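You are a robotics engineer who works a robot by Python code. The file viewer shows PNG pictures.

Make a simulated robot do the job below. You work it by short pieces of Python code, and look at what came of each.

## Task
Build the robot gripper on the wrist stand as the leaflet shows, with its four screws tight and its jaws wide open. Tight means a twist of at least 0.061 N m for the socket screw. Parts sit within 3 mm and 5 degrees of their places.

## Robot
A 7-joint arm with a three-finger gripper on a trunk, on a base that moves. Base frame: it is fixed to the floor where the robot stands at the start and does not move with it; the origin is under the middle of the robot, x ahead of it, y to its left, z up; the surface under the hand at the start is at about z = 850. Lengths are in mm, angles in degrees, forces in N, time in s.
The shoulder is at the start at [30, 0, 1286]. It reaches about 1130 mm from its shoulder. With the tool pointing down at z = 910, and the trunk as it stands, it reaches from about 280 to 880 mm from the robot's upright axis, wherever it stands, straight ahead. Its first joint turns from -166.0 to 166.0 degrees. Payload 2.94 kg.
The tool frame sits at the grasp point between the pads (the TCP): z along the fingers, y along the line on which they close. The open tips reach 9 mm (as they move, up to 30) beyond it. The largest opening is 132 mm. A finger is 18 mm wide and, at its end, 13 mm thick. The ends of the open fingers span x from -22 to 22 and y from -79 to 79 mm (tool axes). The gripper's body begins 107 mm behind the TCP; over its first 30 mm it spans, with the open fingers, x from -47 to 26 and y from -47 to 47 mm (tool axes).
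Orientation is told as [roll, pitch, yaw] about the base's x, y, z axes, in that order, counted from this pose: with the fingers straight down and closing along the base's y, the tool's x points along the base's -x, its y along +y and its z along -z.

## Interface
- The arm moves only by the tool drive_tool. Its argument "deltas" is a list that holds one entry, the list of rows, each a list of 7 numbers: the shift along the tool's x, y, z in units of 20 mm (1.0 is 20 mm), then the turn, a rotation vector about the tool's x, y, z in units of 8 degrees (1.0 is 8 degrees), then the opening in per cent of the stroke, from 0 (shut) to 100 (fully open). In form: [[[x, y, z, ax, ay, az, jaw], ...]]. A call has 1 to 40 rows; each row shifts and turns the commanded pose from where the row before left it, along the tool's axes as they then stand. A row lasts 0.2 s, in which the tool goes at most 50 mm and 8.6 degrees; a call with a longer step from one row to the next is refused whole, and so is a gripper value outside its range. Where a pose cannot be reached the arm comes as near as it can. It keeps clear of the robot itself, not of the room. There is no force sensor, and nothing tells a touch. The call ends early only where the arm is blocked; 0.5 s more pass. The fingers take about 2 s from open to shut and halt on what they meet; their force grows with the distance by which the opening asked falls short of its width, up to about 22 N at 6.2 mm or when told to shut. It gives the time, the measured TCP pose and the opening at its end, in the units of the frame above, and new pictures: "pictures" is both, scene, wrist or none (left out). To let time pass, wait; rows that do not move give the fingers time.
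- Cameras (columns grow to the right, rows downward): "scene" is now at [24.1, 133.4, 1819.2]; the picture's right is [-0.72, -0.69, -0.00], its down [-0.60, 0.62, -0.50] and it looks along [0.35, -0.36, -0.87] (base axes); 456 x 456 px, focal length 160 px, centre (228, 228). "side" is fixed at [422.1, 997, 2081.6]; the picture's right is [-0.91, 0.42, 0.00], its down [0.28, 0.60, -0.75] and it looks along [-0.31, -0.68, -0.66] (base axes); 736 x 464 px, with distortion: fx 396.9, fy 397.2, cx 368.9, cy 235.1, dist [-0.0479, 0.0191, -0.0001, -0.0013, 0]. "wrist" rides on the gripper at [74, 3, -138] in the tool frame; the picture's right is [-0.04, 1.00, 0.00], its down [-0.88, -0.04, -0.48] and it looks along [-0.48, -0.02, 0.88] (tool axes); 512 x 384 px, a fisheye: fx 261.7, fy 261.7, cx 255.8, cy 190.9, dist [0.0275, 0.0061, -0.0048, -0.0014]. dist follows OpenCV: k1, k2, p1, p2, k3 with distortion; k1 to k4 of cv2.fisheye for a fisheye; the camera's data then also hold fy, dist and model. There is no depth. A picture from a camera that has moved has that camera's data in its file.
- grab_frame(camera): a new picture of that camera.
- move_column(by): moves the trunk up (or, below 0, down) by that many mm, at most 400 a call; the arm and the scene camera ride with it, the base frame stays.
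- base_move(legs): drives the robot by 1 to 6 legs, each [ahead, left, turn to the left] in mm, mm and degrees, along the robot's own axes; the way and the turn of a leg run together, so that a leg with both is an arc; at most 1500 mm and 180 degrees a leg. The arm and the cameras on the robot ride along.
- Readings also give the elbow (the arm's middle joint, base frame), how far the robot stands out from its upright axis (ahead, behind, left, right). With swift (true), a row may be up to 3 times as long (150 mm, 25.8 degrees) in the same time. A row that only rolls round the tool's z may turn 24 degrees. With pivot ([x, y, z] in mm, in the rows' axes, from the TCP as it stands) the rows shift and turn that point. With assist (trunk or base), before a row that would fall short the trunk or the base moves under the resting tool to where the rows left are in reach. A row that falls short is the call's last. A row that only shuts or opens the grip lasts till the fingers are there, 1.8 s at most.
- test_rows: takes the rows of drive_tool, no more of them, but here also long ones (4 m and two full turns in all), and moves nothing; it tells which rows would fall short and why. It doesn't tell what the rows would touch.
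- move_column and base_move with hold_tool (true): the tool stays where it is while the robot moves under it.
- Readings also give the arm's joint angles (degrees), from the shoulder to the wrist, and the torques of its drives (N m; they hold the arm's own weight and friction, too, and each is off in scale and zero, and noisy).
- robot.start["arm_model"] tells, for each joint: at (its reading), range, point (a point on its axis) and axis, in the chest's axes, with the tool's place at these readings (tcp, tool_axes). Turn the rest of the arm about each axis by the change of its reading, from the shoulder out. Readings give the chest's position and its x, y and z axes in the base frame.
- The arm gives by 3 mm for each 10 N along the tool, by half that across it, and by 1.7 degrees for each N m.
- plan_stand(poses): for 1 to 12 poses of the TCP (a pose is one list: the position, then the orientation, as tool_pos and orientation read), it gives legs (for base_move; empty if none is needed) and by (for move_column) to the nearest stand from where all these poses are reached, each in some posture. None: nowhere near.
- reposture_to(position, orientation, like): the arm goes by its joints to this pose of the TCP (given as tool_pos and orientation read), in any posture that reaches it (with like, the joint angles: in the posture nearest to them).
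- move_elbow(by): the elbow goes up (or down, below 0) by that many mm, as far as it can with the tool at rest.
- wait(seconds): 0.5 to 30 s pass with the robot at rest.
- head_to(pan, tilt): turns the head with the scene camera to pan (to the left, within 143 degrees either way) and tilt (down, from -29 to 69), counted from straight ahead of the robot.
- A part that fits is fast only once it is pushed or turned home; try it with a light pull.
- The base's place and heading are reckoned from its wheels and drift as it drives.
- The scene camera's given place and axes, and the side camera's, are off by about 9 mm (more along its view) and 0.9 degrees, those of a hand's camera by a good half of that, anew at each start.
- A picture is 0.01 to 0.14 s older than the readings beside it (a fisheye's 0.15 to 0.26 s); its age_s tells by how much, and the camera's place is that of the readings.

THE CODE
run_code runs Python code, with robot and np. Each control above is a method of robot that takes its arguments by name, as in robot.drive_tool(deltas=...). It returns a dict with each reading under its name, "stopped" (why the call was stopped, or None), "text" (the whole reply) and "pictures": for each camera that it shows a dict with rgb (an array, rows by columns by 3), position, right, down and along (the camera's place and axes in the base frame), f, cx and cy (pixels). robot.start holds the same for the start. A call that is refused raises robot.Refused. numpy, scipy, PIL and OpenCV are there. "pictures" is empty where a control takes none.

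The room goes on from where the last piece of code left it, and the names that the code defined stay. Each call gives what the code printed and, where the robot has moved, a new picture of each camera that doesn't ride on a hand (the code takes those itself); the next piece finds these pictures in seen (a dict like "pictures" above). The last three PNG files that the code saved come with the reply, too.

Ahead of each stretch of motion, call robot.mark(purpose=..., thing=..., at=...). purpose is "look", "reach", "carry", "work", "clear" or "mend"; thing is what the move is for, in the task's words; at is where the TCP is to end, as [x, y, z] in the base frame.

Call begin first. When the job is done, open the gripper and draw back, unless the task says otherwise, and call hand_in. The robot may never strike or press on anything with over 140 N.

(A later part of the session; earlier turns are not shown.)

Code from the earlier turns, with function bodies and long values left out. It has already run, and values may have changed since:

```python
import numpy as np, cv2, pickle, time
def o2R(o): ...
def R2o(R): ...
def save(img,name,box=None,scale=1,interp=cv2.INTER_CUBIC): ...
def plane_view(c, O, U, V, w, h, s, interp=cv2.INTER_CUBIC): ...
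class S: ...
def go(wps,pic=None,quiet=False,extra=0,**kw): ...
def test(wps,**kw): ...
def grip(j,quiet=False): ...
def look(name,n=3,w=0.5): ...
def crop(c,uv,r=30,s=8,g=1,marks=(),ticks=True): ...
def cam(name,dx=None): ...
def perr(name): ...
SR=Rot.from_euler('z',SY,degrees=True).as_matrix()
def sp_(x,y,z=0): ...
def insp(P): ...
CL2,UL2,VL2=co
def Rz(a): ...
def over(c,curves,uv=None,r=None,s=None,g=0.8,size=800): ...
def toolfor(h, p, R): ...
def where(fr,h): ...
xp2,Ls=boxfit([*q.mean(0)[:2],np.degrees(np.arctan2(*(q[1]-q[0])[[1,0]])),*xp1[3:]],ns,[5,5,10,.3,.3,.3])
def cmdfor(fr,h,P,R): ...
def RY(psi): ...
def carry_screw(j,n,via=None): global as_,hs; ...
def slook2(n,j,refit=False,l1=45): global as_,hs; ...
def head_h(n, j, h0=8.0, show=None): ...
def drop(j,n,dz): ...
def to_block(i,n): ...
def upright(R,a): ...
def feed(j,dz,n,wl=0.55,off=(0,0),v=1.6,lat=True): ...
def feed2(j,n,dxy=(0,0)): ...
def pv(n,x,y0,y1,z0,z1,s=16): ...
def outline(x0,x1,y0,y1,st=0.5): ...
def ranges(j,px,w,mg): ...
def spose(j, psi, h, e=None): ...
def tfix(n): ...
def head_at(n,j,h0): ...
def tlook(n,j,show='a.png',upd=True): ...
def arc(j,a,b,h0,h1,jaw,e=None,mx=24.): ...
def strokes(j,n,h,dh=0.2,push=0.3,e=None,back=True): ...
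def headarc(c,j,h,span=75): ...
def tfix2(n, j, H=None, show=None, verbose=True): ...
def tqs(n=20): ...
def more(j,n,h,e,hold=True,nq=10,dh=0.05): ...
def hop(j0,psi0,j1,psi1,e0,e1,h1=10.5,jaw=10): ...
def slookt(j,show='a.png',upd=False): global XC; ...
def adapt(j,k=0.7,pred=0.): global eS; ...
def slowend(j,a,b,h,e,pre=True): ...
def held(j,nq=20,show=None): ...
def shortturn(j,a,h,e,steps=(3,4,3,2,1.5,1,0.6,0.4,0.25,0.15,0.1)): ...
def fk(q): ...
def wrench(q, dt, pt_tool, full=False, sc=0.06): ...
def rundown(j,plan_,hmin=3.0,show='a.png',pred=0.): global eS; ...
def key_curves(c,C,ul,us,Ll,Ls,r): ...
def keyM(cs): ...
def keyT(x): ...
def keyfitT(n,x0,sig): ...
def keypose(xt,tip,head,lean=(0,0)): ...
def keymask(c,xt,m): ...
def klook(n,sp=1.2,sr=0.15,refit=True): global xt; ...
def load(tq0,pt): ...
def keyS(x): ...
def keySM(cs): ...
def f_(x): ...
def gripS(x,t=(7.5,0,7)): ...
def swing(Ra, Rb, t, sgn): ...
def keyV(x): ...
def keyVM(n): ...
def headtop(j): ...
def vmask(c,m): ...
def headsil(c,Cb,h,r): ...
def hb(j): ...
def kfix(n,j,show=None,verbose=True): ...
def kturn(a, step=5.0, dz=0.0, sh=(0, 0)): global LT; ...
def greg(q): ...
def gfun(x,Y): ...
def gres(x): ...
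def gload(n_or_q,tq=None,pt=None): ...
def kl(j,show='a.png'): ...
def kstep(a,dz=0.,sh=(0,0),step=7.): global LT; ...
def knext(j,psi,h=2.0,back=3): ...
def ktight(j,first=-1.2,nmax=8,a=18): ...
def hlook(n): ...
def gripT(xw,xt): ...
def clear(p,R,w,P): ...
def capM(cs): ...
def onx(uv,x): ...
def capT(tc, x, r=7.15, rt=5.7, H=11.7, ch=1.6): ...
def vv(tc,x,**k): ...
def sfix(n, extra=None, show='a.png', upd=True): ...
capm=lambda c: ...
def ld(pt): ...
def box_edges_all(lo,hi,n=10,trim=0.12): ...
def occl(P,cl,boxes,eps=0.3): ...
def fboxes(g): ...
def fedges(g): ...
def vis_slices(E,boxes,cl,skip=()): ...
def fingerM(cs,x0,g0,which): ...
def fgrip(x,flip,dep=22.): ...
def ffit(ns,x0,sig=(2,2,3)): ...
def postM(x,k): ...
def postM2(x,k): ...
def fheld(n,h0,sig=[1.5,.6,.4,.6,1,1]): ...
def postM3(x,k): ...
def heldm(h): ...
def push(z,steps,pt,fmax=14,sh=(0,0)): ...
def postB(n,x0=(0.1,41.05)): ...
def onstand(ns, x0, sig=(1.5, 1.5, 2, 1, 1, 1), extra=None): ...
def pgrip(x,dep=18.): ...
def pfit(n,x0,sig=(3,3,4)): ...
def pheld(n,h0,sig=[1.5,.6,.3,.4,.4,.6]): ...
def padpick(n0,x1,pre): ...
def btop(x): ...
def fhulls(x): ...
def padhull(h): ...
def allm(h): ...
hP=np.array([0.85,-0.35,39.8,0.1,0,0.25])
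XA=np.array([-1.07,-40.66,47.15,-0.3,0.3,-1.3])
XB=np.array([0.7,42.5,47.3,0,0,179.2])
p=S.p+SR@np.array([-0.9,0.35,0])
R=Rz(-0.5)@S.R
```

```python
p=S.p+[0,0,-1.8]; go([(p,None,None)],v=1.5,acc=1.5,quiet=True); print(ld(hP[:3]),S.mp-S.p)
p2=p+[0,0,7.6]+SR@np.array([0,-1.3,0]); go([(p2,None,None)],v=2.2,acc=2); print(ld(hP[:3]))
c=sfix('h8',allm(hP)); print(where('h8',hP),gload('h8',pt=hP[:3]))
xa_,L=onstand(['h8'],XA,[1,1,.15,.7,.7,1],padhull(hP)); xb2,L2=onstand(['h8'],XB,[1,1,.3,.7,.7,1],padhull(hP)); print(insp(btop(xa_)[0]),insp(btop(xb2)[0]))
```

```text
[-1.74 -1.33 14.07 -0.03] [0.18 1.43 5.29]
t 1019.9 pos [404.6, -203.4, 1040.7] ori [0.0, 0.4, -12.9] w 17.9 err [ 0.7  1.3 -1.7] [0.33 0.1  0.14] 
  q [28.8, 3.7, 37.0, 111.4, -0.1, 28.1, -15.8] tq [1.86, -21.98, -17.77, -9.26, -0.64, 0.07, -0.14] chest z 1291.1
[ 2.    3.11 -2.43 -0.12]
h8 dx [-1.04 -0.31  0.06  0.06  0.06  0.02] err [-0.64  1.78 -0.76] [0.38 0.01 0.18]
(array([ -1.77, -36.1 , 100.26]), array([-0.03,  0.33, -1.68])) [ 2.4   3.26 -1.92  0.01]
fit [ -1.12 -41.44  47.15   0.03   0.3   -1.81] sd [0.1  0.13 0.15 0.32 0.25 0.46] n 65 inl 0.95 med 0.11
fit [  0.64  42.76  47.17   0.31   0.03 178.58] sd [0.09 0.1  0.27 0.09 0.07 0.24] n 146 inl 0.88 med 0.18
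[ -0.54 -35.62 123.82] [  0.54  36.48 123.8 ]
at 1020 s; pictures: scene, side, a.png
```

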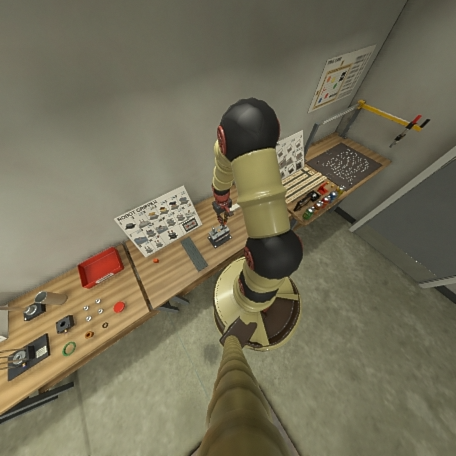

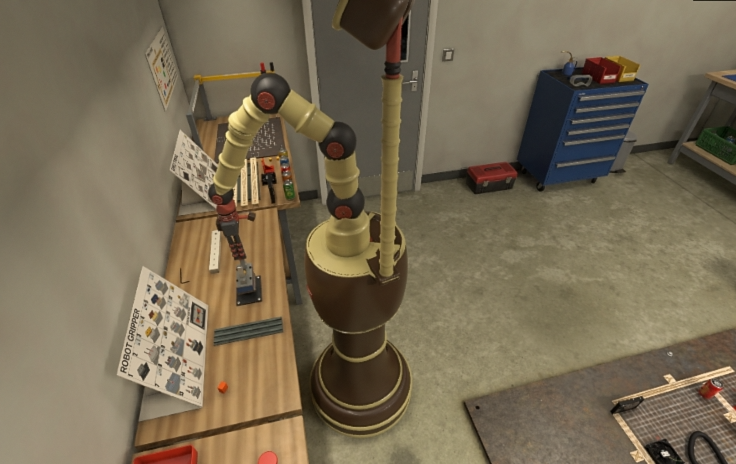

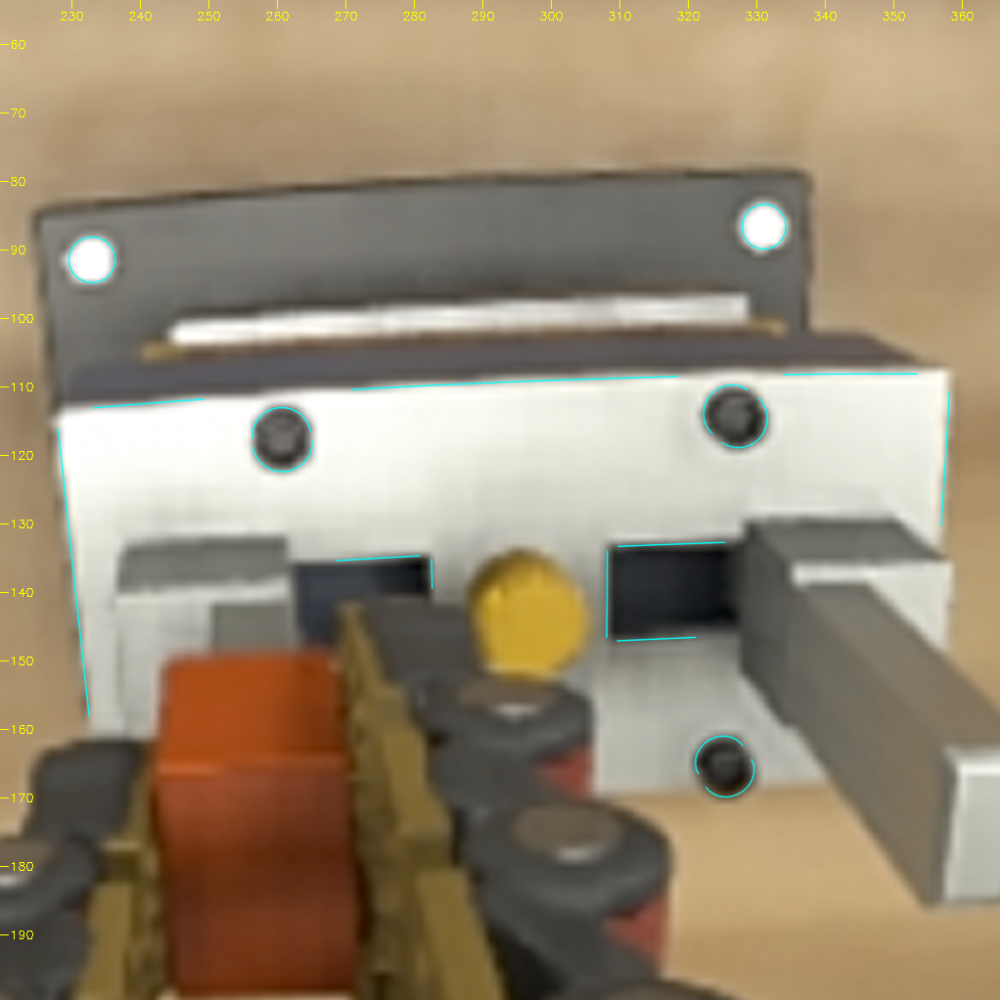

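```python
go([(S.p+[0,0,1.5]+SR@np.array([0.4,0.8,0]),None,None)],v=1,acc=1); print(ld(hP[:3]))
c=sfix('h9',allm(hP),show=None); print(where('h9',hP),gload('h9',pt=hP[:3]))
save(np.hstack([crop(cam(n),(256,145),26,9,0.8) for n in('h7','h8','h9')]),'b.png')
```

```text
t 1021.1 pos [403.5, -203.2, 1043.4] ori [-0.2, 0.4, -12.9] w 17.9 err [-0.9  0.8 -0.5] [0.13 0.14 0.14] 
  q [28.6, 3.6, 36.8, 111.4, -0.4, 28.4, -15.4] tq [-0.02, -20.5, -18.44, -10.35, -0.14, -0.13, -0.04] chest z 1291.8
[-0.32  0.51 -1.44 -0.06]
h9 dx [ 0.26 -0.26  0.57  0.03  0.05  0.03] err [-0.36  0.99  0.42] [0.26 0.17 0.13]
(array([ -1.02, -36.13, 102.94]), array([-0.18,  0.45, -1.73])) [-0.25  1.73 -0.03 -0.06]
at 1022 s; pictures: scene, side, b.png
```

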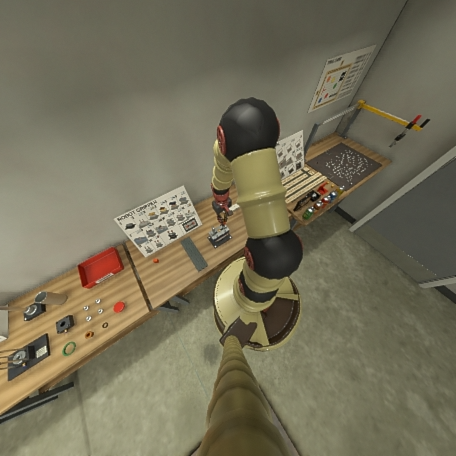

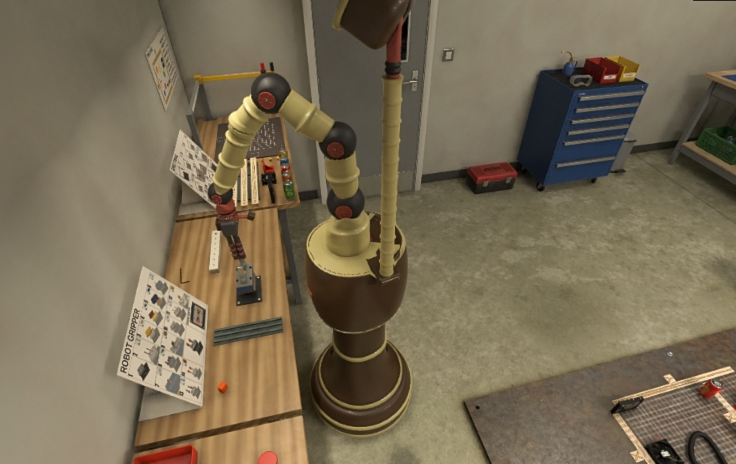

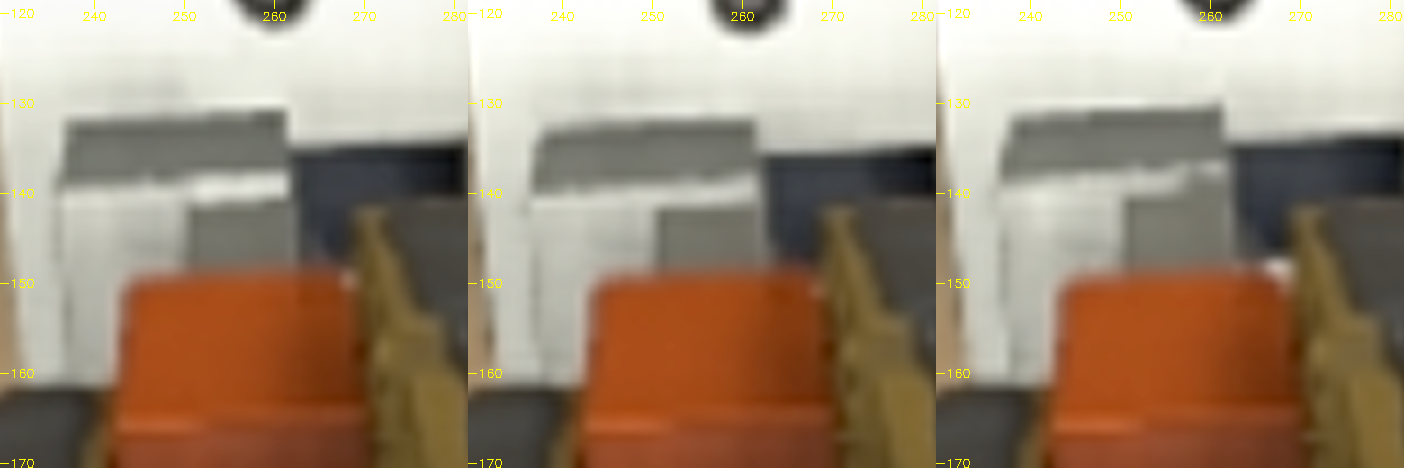

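```python
z=102.6
go([(S.p+[0,0,-8]+SR@np.array([0.1,0.6,0]),None,None)],v=2,acc=2,quiet=True); z-=8; print(z,ld(hP[:3]),S.mp-S.p,z+(S.mp-S.p)[2])
for i in range(3):
    go([(S.p+[0,0,-2],None,None)],v=1.2,acc=1.2,quiet=True); z-=2; f=ld(hP[:3]); print(z,f,S.mp-S.p,z+(S.mp-S.p)[2],S.w)
c=sfix('h10',allm(hP),show=None); print(where('h10',hP),gload('h10',pt=hP[:3])); h=pheld('h10',hP,[1,.4,1,.3,.3,.4])
save(np.hstack([crop(cam(n),(256,165),40,6,0.8) for n in('h7','h9','h10')]),'b.png')
```

```text
94.6 [-2.78 -1.89 10.87 -0.11] [-1.43  1.33  4.69] 99.29487190945073
92.6 [-3.95 -2.02 17.08 -0.13] [-1.23  1.43  6.69] 99.29487190945073 17.9
90.6 [-3.65  1.07 23.86  0.02] [-1.33  1.43  8.59] 99.19487190945082 17.9
88.6 [-4.97 -1.27 25.66 -0.04] [-1.13  1.63 10.59] 99.19487190945082 17.9
h10 dx [ 0.7  -0.36  0.23  0.09  0.03 -0.01] err [ 0.3   1.51 10.74] [-0.14 -0.08  0.09]
(array([ -0.15, -35.12,  99.26]), array([-0.52,  0.12, -1.77])) [-4.91 -1.25 27.07 -0.01]
fit [ 0.34 -0.61 41.17  0.15  0.12  0.12] sd [0.17 0.11 0.4  0.28 0.2  0.33] n 39 inl 0.90 med 0.07
at 1025 s; pictures: scene, side, a.png, b.png
```

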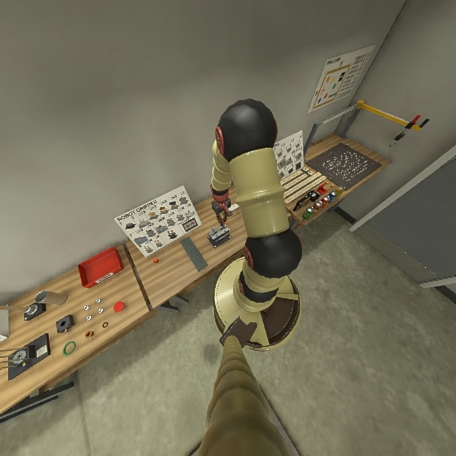

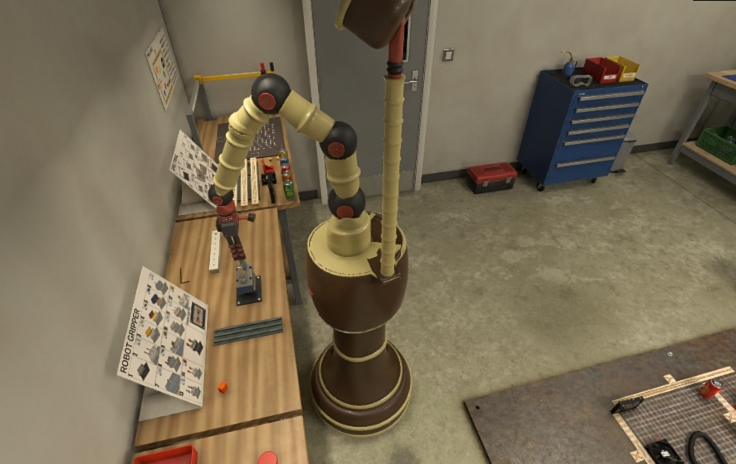

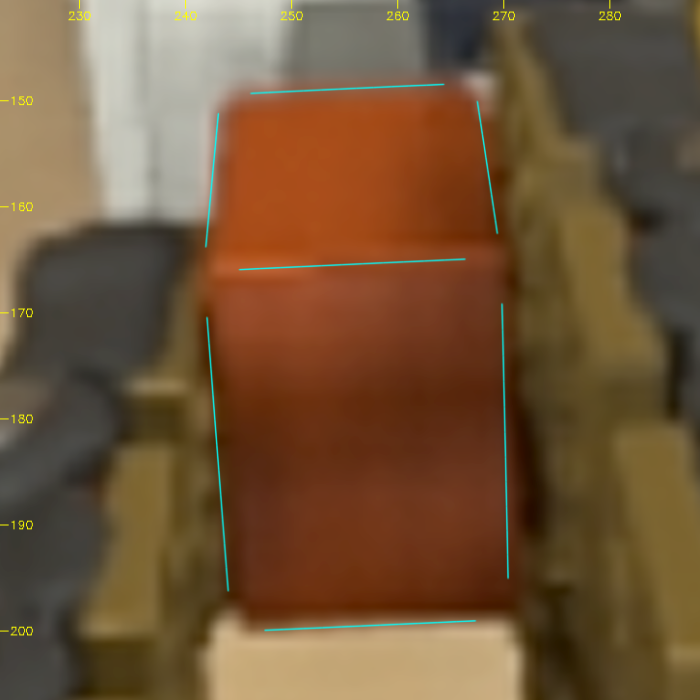

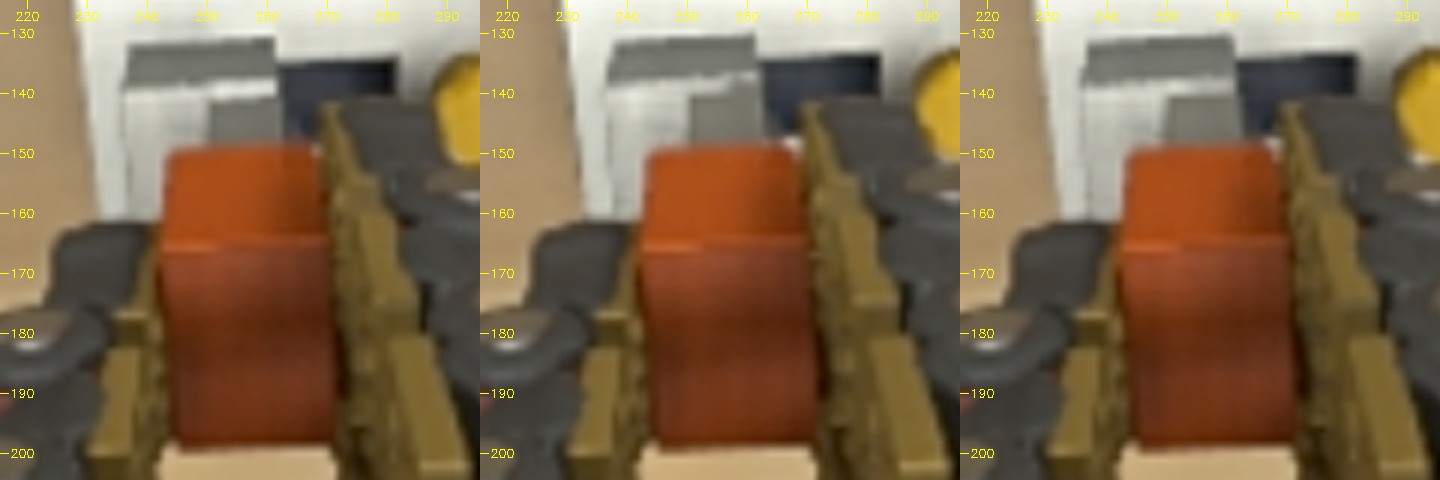

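```python
go([(S.p+[0,0,12.6]+SR@np.array([0,-0.3,0]),None,None)],v=3,acc=2.5,quiet=True); z+=12.6; print(z,ld(hP[:3]),S.mp-S.p,z+(S.mp-S.p)[2])
c=sfix('h11',allm(hP),show=None); print(where('h11',hP),gload('h11',pt=hP[:3]))
save(np.hstack([crop(cam(n),(256,145),26,9,0.8) for n in('h7','h10','h11')]),'b.png')
```

```text
101.19999999999999 [-0.17 -0.22  0.28 -0.03] [0.43 1.33 0.59] 101.79487190945082
h11 dx [-0.27  0.07 -0.14  0.07  0.04 -0.02] err [-0.49  1.96 -0.03] [0.08 0.04 0.13]
(array([ -1.12, -35.01, 101.09]), array([-0.33,  0.29, -1.74])) [-0.36 -0.81 -0.28 -0.09]
at 1027 s; pictures: scene, side, b.png
```

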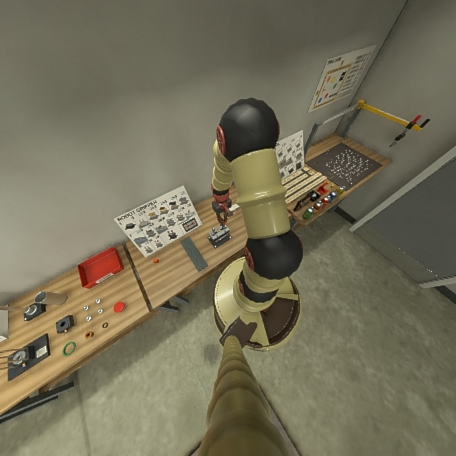

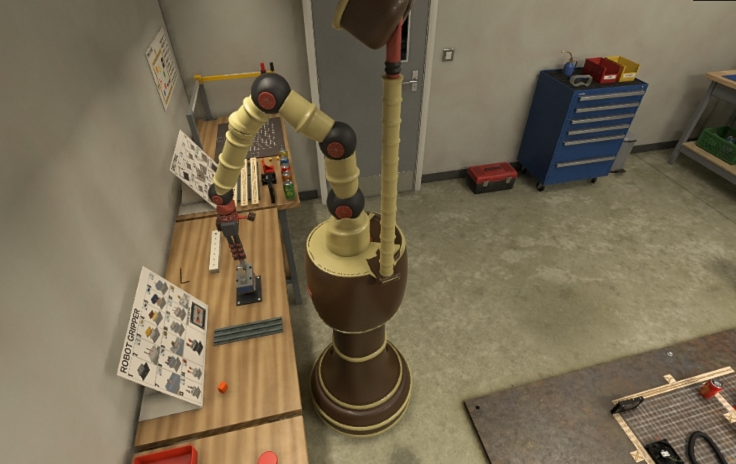

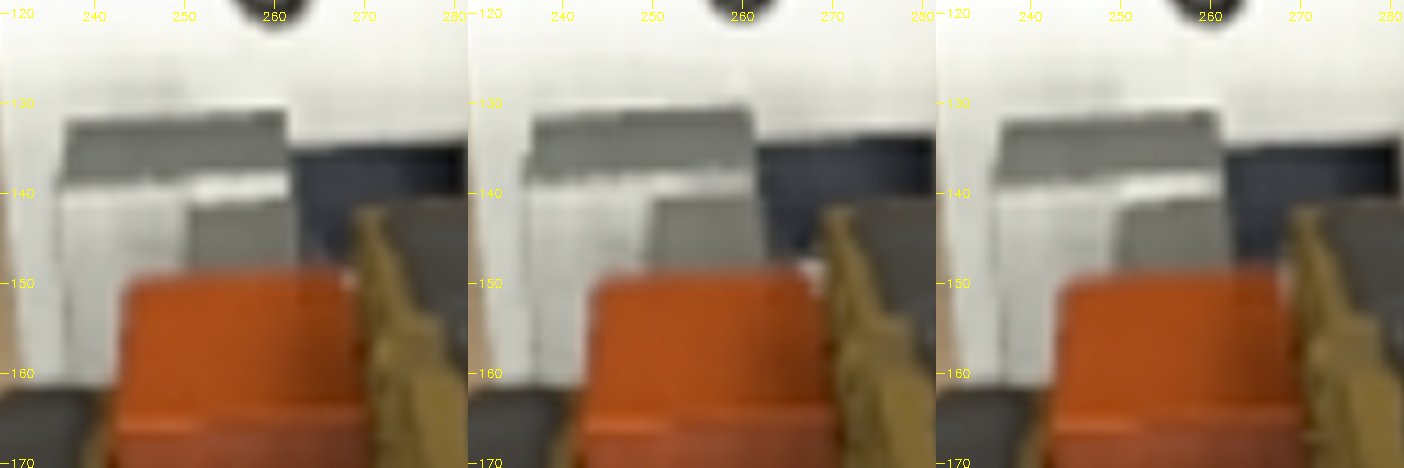

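```python
go([(S.p+[0,0,-2.6]+SR@np.array([0,-1.0,0]),None,None)],v=1.5,acc=1.5,quiet=True); print(ld(hP[:3]),S.mp-S.p)
robot.mark(purpose='clear',thing='orange pad',at=list(S.p+[0,0,40]))
grip(23,quiet=True)
pg,Rg=pgrip(xp2); print(pg); ph=pg-np.array([-0.5,2,0])+[0,0,32]
robot.mark(purpose='reach',thing='orange pad',at=list(pg))
wps=[(S.p+[0,0,42],None,None),(S.p+[45,150,42],o2R([0,0,10]),25),(ph+[-28,-50,60],Rg,25),(ph,Rg,25)]
test(wps); go(wps)
look('i0',4); x1=pfit('i0',xp2); save(cam('i0')['rgb'],'b.png',scale=2); print(perr('i0'))
```

```text
[-0.62  1.92  3.32  0.01] [-0.87  2.31  1.09]
[582.24 221.71 889.62]
every row is in reach
t 1032.9 pos [583.3, 221.7, 920.3] ori [-0.2, -0.2, 47.4] w 33.2 err [ 0.6  2.  -1.3] [ 0.01 -0.28  0.07] 
  q [-21.8, 32.8, 34.4, 82.6, -0.3, 29.7, -25.4] tq [0.23, -32.52, -20.08, -8.83, 0.06, -0.07, 0.03] chest z 1291.4
fit [581.88 222.19  47.46  24.51  17.54  29.94] sd [0.12 0.11 0.63 0.13 0.11 0.15] n 98 inl 0.80 med 0.27
fit [582.04 222.27  47.07  24.3   17.75  29.78] sd [0.05 0.05 0.25 0.09 0.06 0.13] n 98 inl 0.90 med 0.15
(array([ 0.64,  2.13, -1.64]), array([-0.05, -0.33,  0.03]))
at 1033 s; pictures: scene, side, a.png, b.png
```

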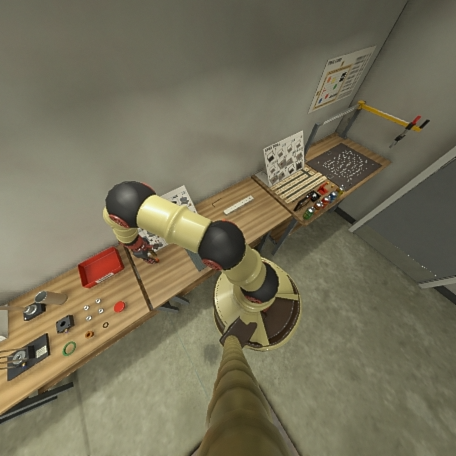

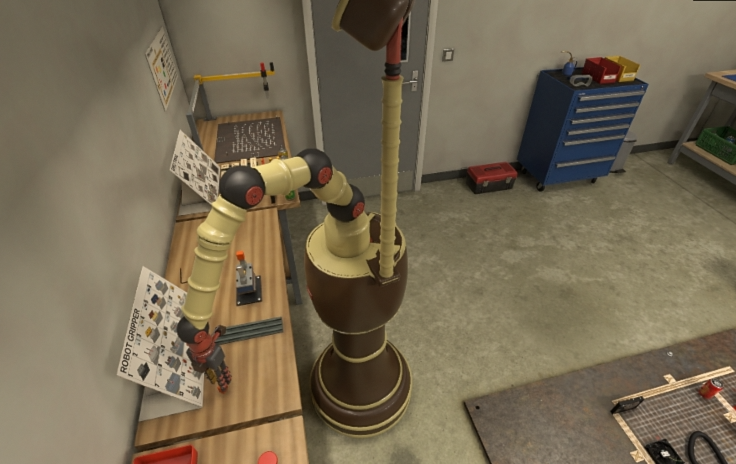

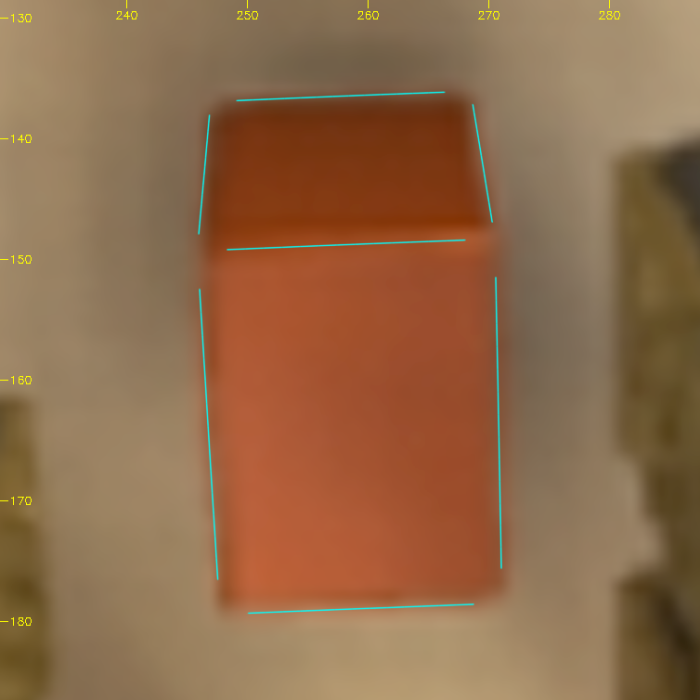

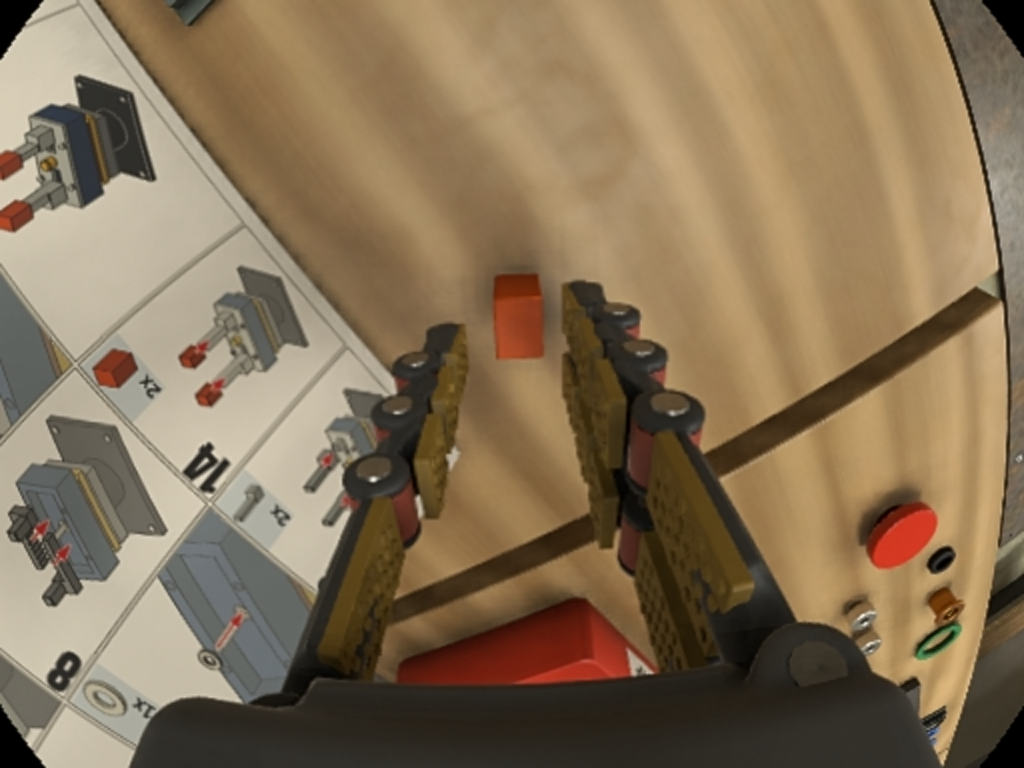

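```python
hQ=padpick('i0',x1,'i')
def pv(fr,col,row,w,h,s):
    im=plane_view(cam(fr),CL2+(col-2.5)*67.3*UL2+(77-87*row)*VL2,UL2,-VL2,w,h,s,cv2.INTER_LANCZOS4).astype(np.float32)
    return np.clip(im+0.6*(im-cv2.GaussianBlur(im,(0,0),s*0.7)),0,255).astype(np.uint8)
save(np.hstack([pv('i0',2.5,2,64,92,10),pv('l2',2.5,2,64,92,10)]),'b.png')
```

```text
t 1035.2 pos [579.9, 222.8, 888.7] ori [0.4, 0.1, 47.1] w 26.4 err [-1.5  2.7 -2.6] [0.15 0.03 0.06] 
  q [-21.9, 35.8, 35.1, 80.9, 0.5, 28.1, -25.7] tq [0.7, -32.98, -20.64, -8.68, 0.0, -0.09, -0.05] chest z 1291.4
fit [580.48 222.32  47.76  24.5   17.29  29.87] sd [0.11 0.11 0.55 0.12 0.11 0.14] n 92 inl 0.72 med 0.23
fit [580.58 222.47  47.78  24.42  17.3   29.56] sd [0.06 0.06 0.22 0.08 0.06 0.13] n 95 inl 0.83 med 0.16
[-0.44 -1.26 -0.35]
t 1037.3 pos [581.0, 222.5, 891.5] ori [0.4, 0.3, 47.1] w 18.0 err [-1.4  2.8  0.1] [0.   0.17 0.06] 
  q [-21.9, 35.8, 34.9, 80.8, 0.3, 28.5, -25.5] tq [0.15, -33.83, -20.55, -8.82, 0.01, -0.02, -0.05] chest z 1291.4
[ 0.12 -0.33 -0.77 -0.03]
[ 0.46 -0.68 41.89  0.36 -0.32 -0.76]
fit [-1.39 -0.27 42.14  0.24 -1.07 -0.67] sd [0.12 0.14 0.25 0.38 0.17 0.45] n 41 inl 0.95 med 0.17
at 1038 s; pictures: scene, side, a.png, b.png
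```

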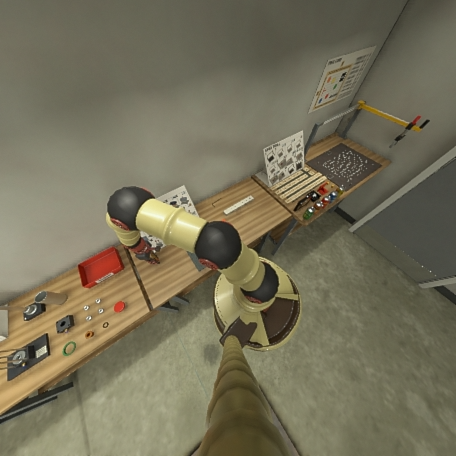

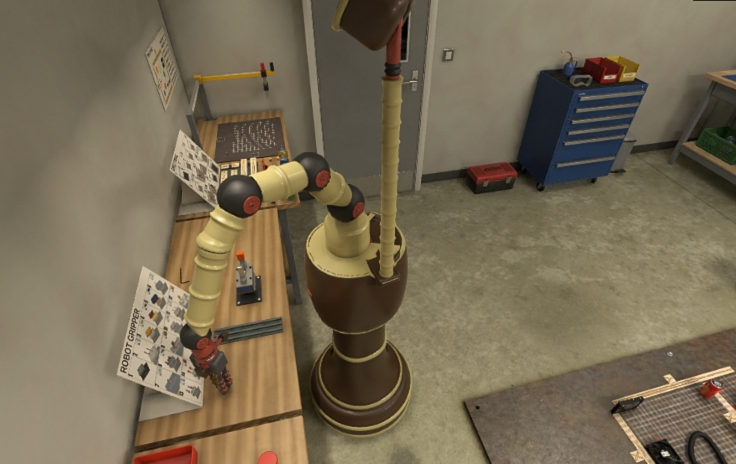

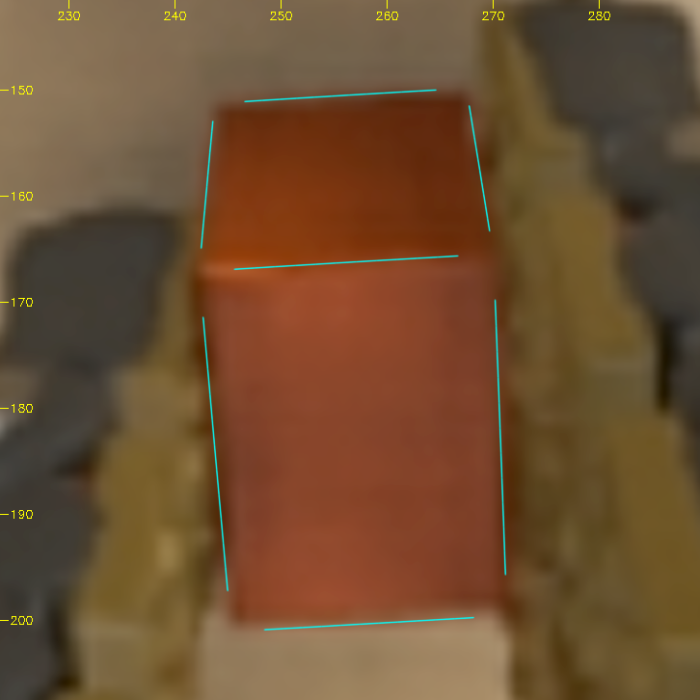

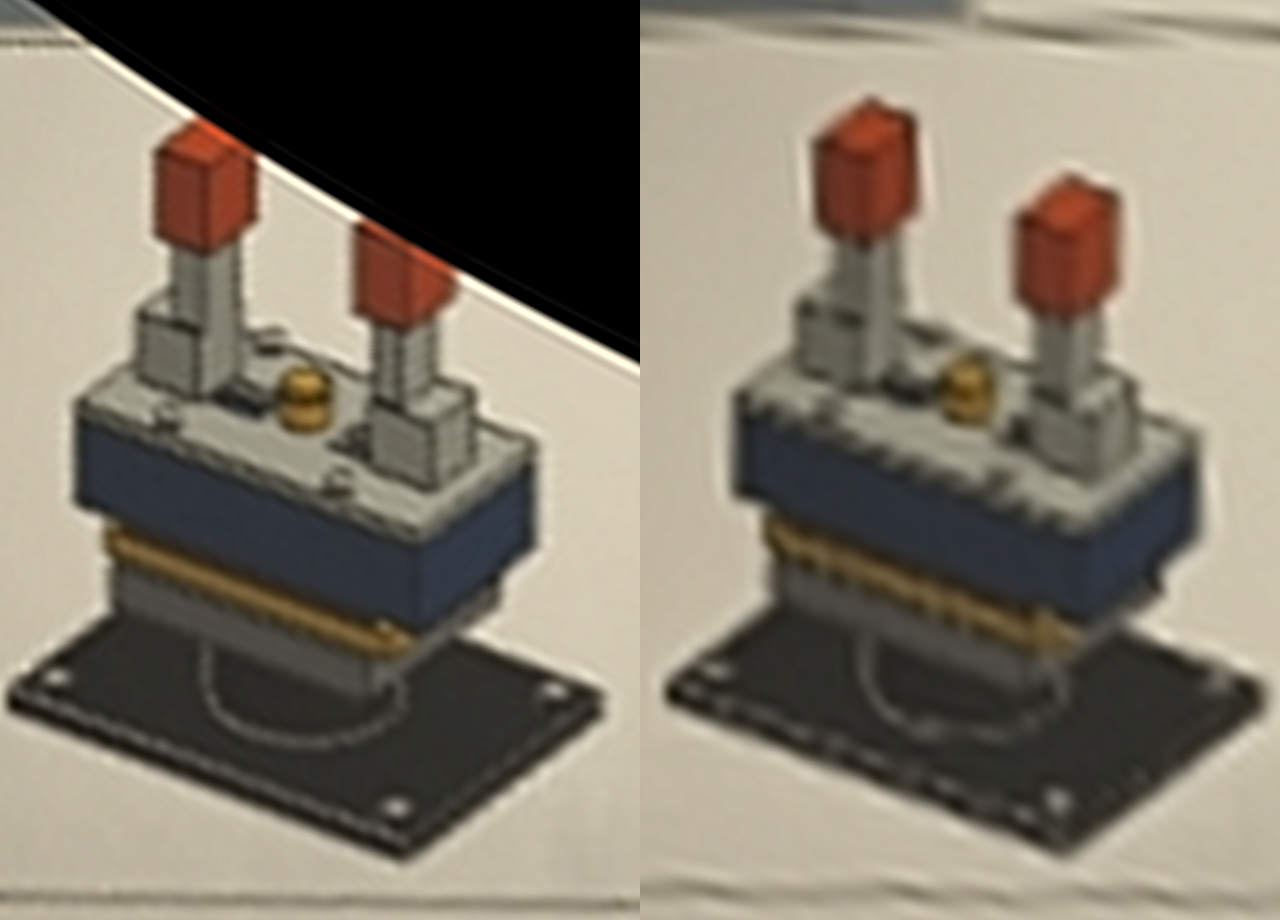

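```python
hQ=np.array([-0.9,-0.35,42.0,0.15,-0.5,-0.2]); XA=np.array([-1.1,-41.3,47.2,0,0.1,-1.7]); XB=np.array([0.65,42.7,47.3,0,-0.1,178.9])
T_,RT_=btop(XB); pt,Rt=toolfor(hQ,T_+[0,0,6],RT_); p=pt-np.array([-0.3,2.0,-0.3]); print(insp(T_),R2o(Rt))
STAT=[np.array([sp_(-1+a,-35.5+b,z) for a in(-12.5,12.5) for b in(-9,9) for z in(99,129.5)])]
robot.mark(purpose='carry',thing='orange pad',at=list(pt-[0,0,31]))
go([(S.p+[-5,-3,70],None,None),(S.p+[-90,-170,190],o2R([0,0,12]),None),(p+SR@np.array([8,35,26]),Rt,None),(p+[0,0,16],Rt,None),(p,Rt,None)])
look('i3',4); hQ2=pheld('i3',hQ,[1,.4,.15,.3,.4,.4]); save(cv2.imread('a.png')[...,::-1],'b.png'); c=sfix('i3',allm(hQ2)); print(where('i3',hQ2))
xb2,L2=onstand(['i3'],XB,[1,1,.15,.7,.4,1],padhull(hQ2)); save(over(c,L2,size=700),'c.png'); print(insp(btop(xb2)[0]))
```

```text
[  0.4   36.83 123.97] [  0.15   0.4  -12.73]
t 1041.9 pos [417.5, -131.9, 1072.4] ori [0.1, 0.5, -12.5] w 18.0 err [-0.9  1.7 -1.5] [-0.03  0.11  0.23] 
  q [19.1, -1.4, 36.4, 113.5, 0.3, 31.6, -6.9] tq [0.02, -18.87, -17.61, -9.61, 0.08, -0.04, -0.03] chest z 1290.6
fit [-1.36 -0.28 42.13  0.09 -1.13 -0.23] sd [0.09 0.12 0.15 0.29 0.19 0.36] n 40 inl 0.95 med 0.22
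i3 dx [ 0.6  -0.04  0.22  0.04  0.03  0.02] err [-0.09  1.34 -0.42] [ 0.06 -0.04  0.14]
(array([  1.21,  36.33, 129.71]), array([ 0.12, -0.75, -0.93]))
fit [  0.62  42.48  47.29   0.19   0.02 178.94] sd [0.1  0.12 0.15 0.12 0.24 0.49] n 84 inl 0.92 med 0.13
[  0.55  36.36 123.94]
at 1042 s; pictures: scene, side, b.png, a.png, c.png
```

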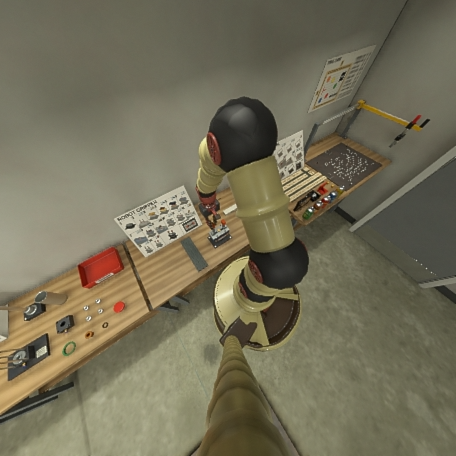

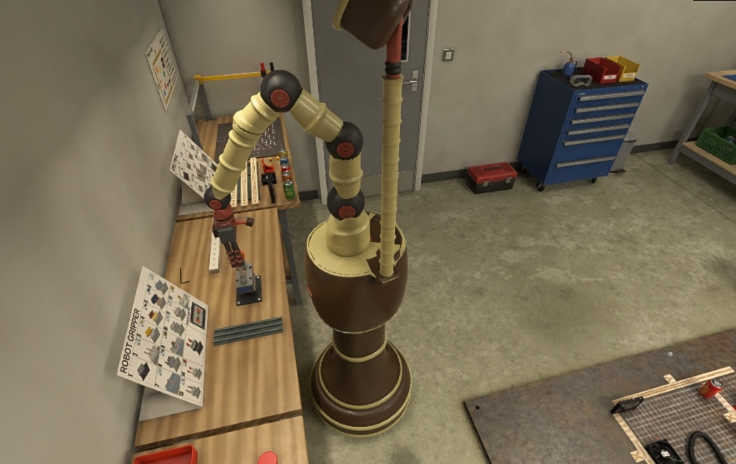

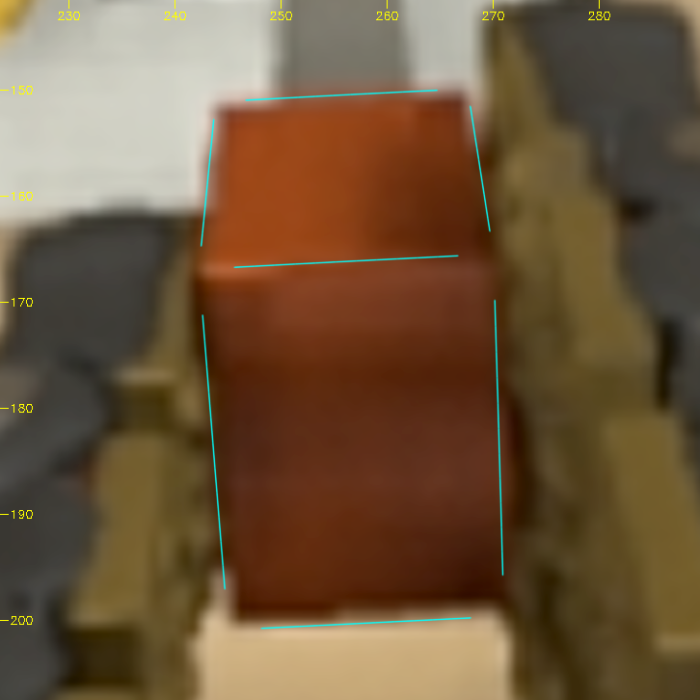

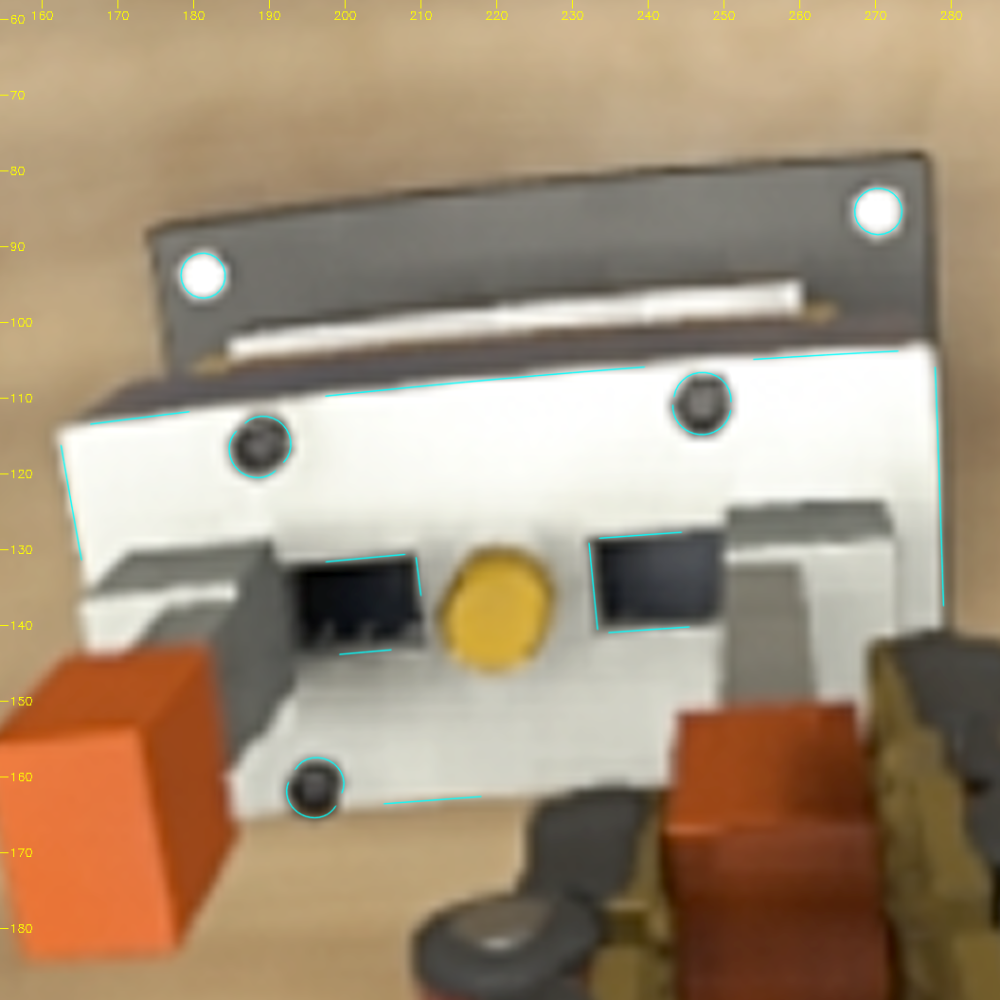

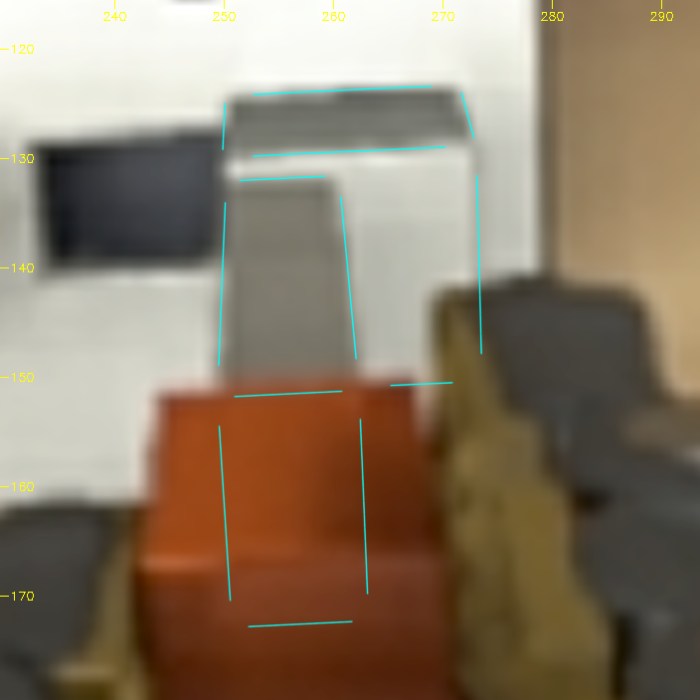

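```python
hQ=np.array([-1.3,-0.3,42.1,0.1,-0.8,-0.2]); pc,Rc=cmdfor('i3',hQ,sp_(0.3,36.55,126.0),SR@Rz(-1.1))
go([(pc,Rc,None),(pc+[0,0,-4.0],Rc,None)],v=1.4,acc=1.4,blend=0.5); print(ld(hQ[:3]))
c=sfix('i4',allm(hQ)); print(where('i4',hQ),gload('i4',pt=hQ[:3]))
```

```text
t 1044.6 pos [416.3, -132.0, 1066.2] ori [-0.3, 0.7, -12.6] w 18.0 err [-1.7  1.1  0.1] [-0.36 -0.05  0.28] 
  q [18.8, -0.8, 36.9, 113.5, -0.5, 30.9, -5.8] tq [-0.15, -18.87, -17.48, -9.22, 0.04, 0.18, -0.01] chest z 1290.6
[ 0.36 -0.7  -1.14 -0.01]
i4 dx [0.42 0.03 0.32 0.04 0.03 0.01] err [-1.24  1.5   0.28] [-0.22  0.01  0.24]
(array([ -0.85,  36.28, 122.7 ]), array([-0.27, -0.02, -1.  ])) [ 0.27 -0.19  0.19 -0.05]
at 1045 s; pictures: scene, side, a.png
```

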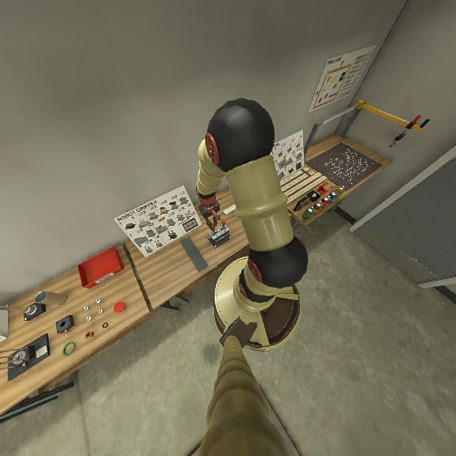

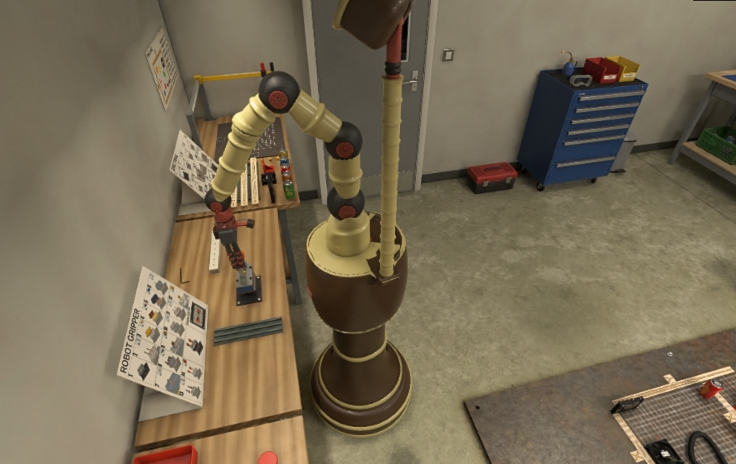

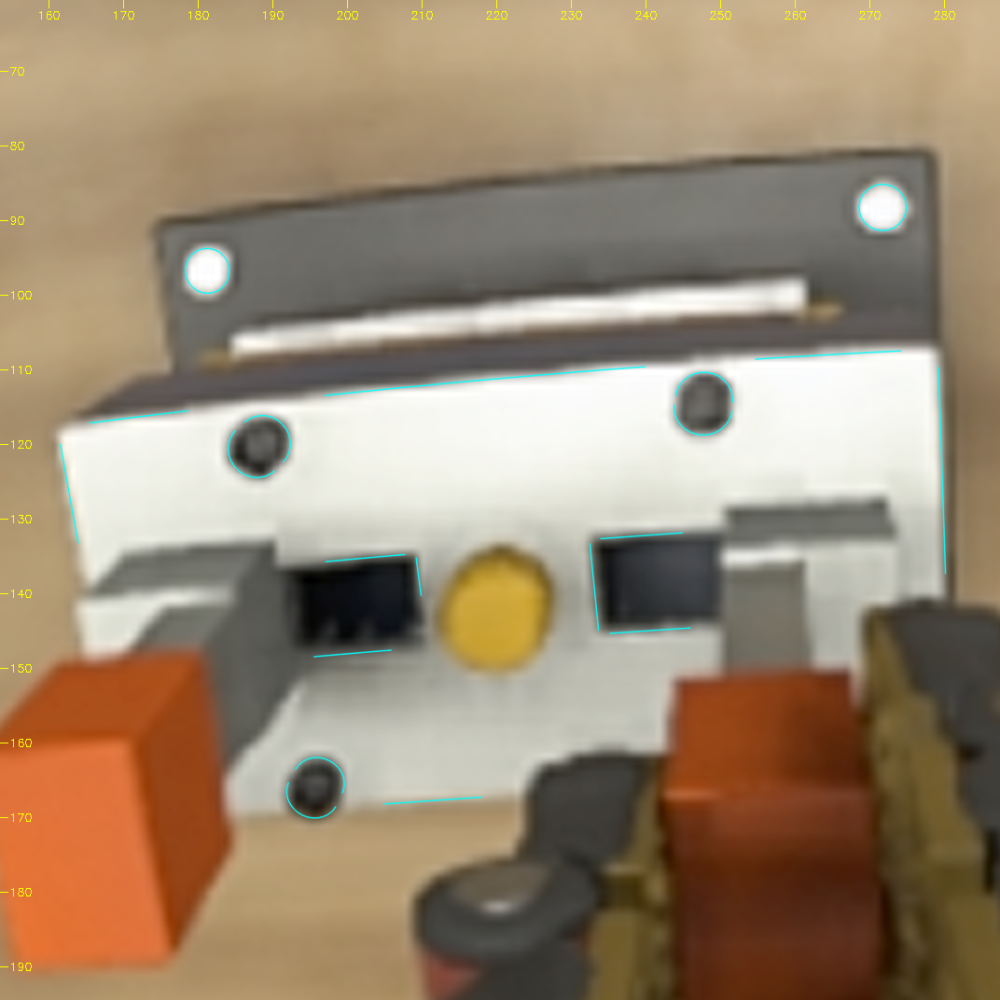

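```python
robot.mark(purpose='work',thing='orange pad',at=[416.3,-132,1043])
z=push(122.4,(4,6,6,4,2.5,2,1.5,1.2),hQ[:3],sh=(0.6,0.4),fmax=9)
c=sfix('i5',allm(hQ)); print(where('i5',hQ))
x,M=onstand(['i5'],XB,[1,1,.15,.7,.7,1],padhull(hQ)); print(x)
save(over(c,M,size=1000),'b.png')
```

```text
118.4 [-0.27 -0.68  0.25 -0.  ] [-2.84  1.36 -0.32] 18.0
112.4 [0.07 0.34 1.61 0.06] [-2.14  0.96  1.58] 18.0
106.4 [ 0.16 -0.17  0.4   0.07] [-2.14  2.66 -0.92] 18.0
102.4 [ 0.48  0.15 -0.44  0.04] [-2.24  2.86  1.08] 18.0
99.9 [ 0.25  0.23 -0.1   0.07] [-2.94  1.26  1.48] 18.0
97.9 [ 0.93 -0.38  1.58 -0.07] [-2.64  1.76  2.98] 18.0
96.4 [ 0.4  -0.35  7.32  0.  ] [-2.54  1.66  4.38] 18.0
95.2 [ 0.23 -0.46 10.57 -0.07] [-2.34  1.56  5.48] 18.0
i5 dx [ 0.73  0.29 -0.75  0.    0.01  0.01] err [-1.21  1.62  4.25] [-0.28 -0.16  0.27]
(array([-0.11, 36.78, 99.47]), array([-0.31, -0.2 , -0.97]))
fit [  0.09  42.73  47.28   0.03   0.18 179.83] sd [0.1  0.15 0.15 0.33 0.27 0.53] n 58 inl 0.95 med 0.12
[  0.09  42.73  47.28   0.03   0.18 179.83]
at 1052 s; pictures: scene, side, a.png, b.png
```

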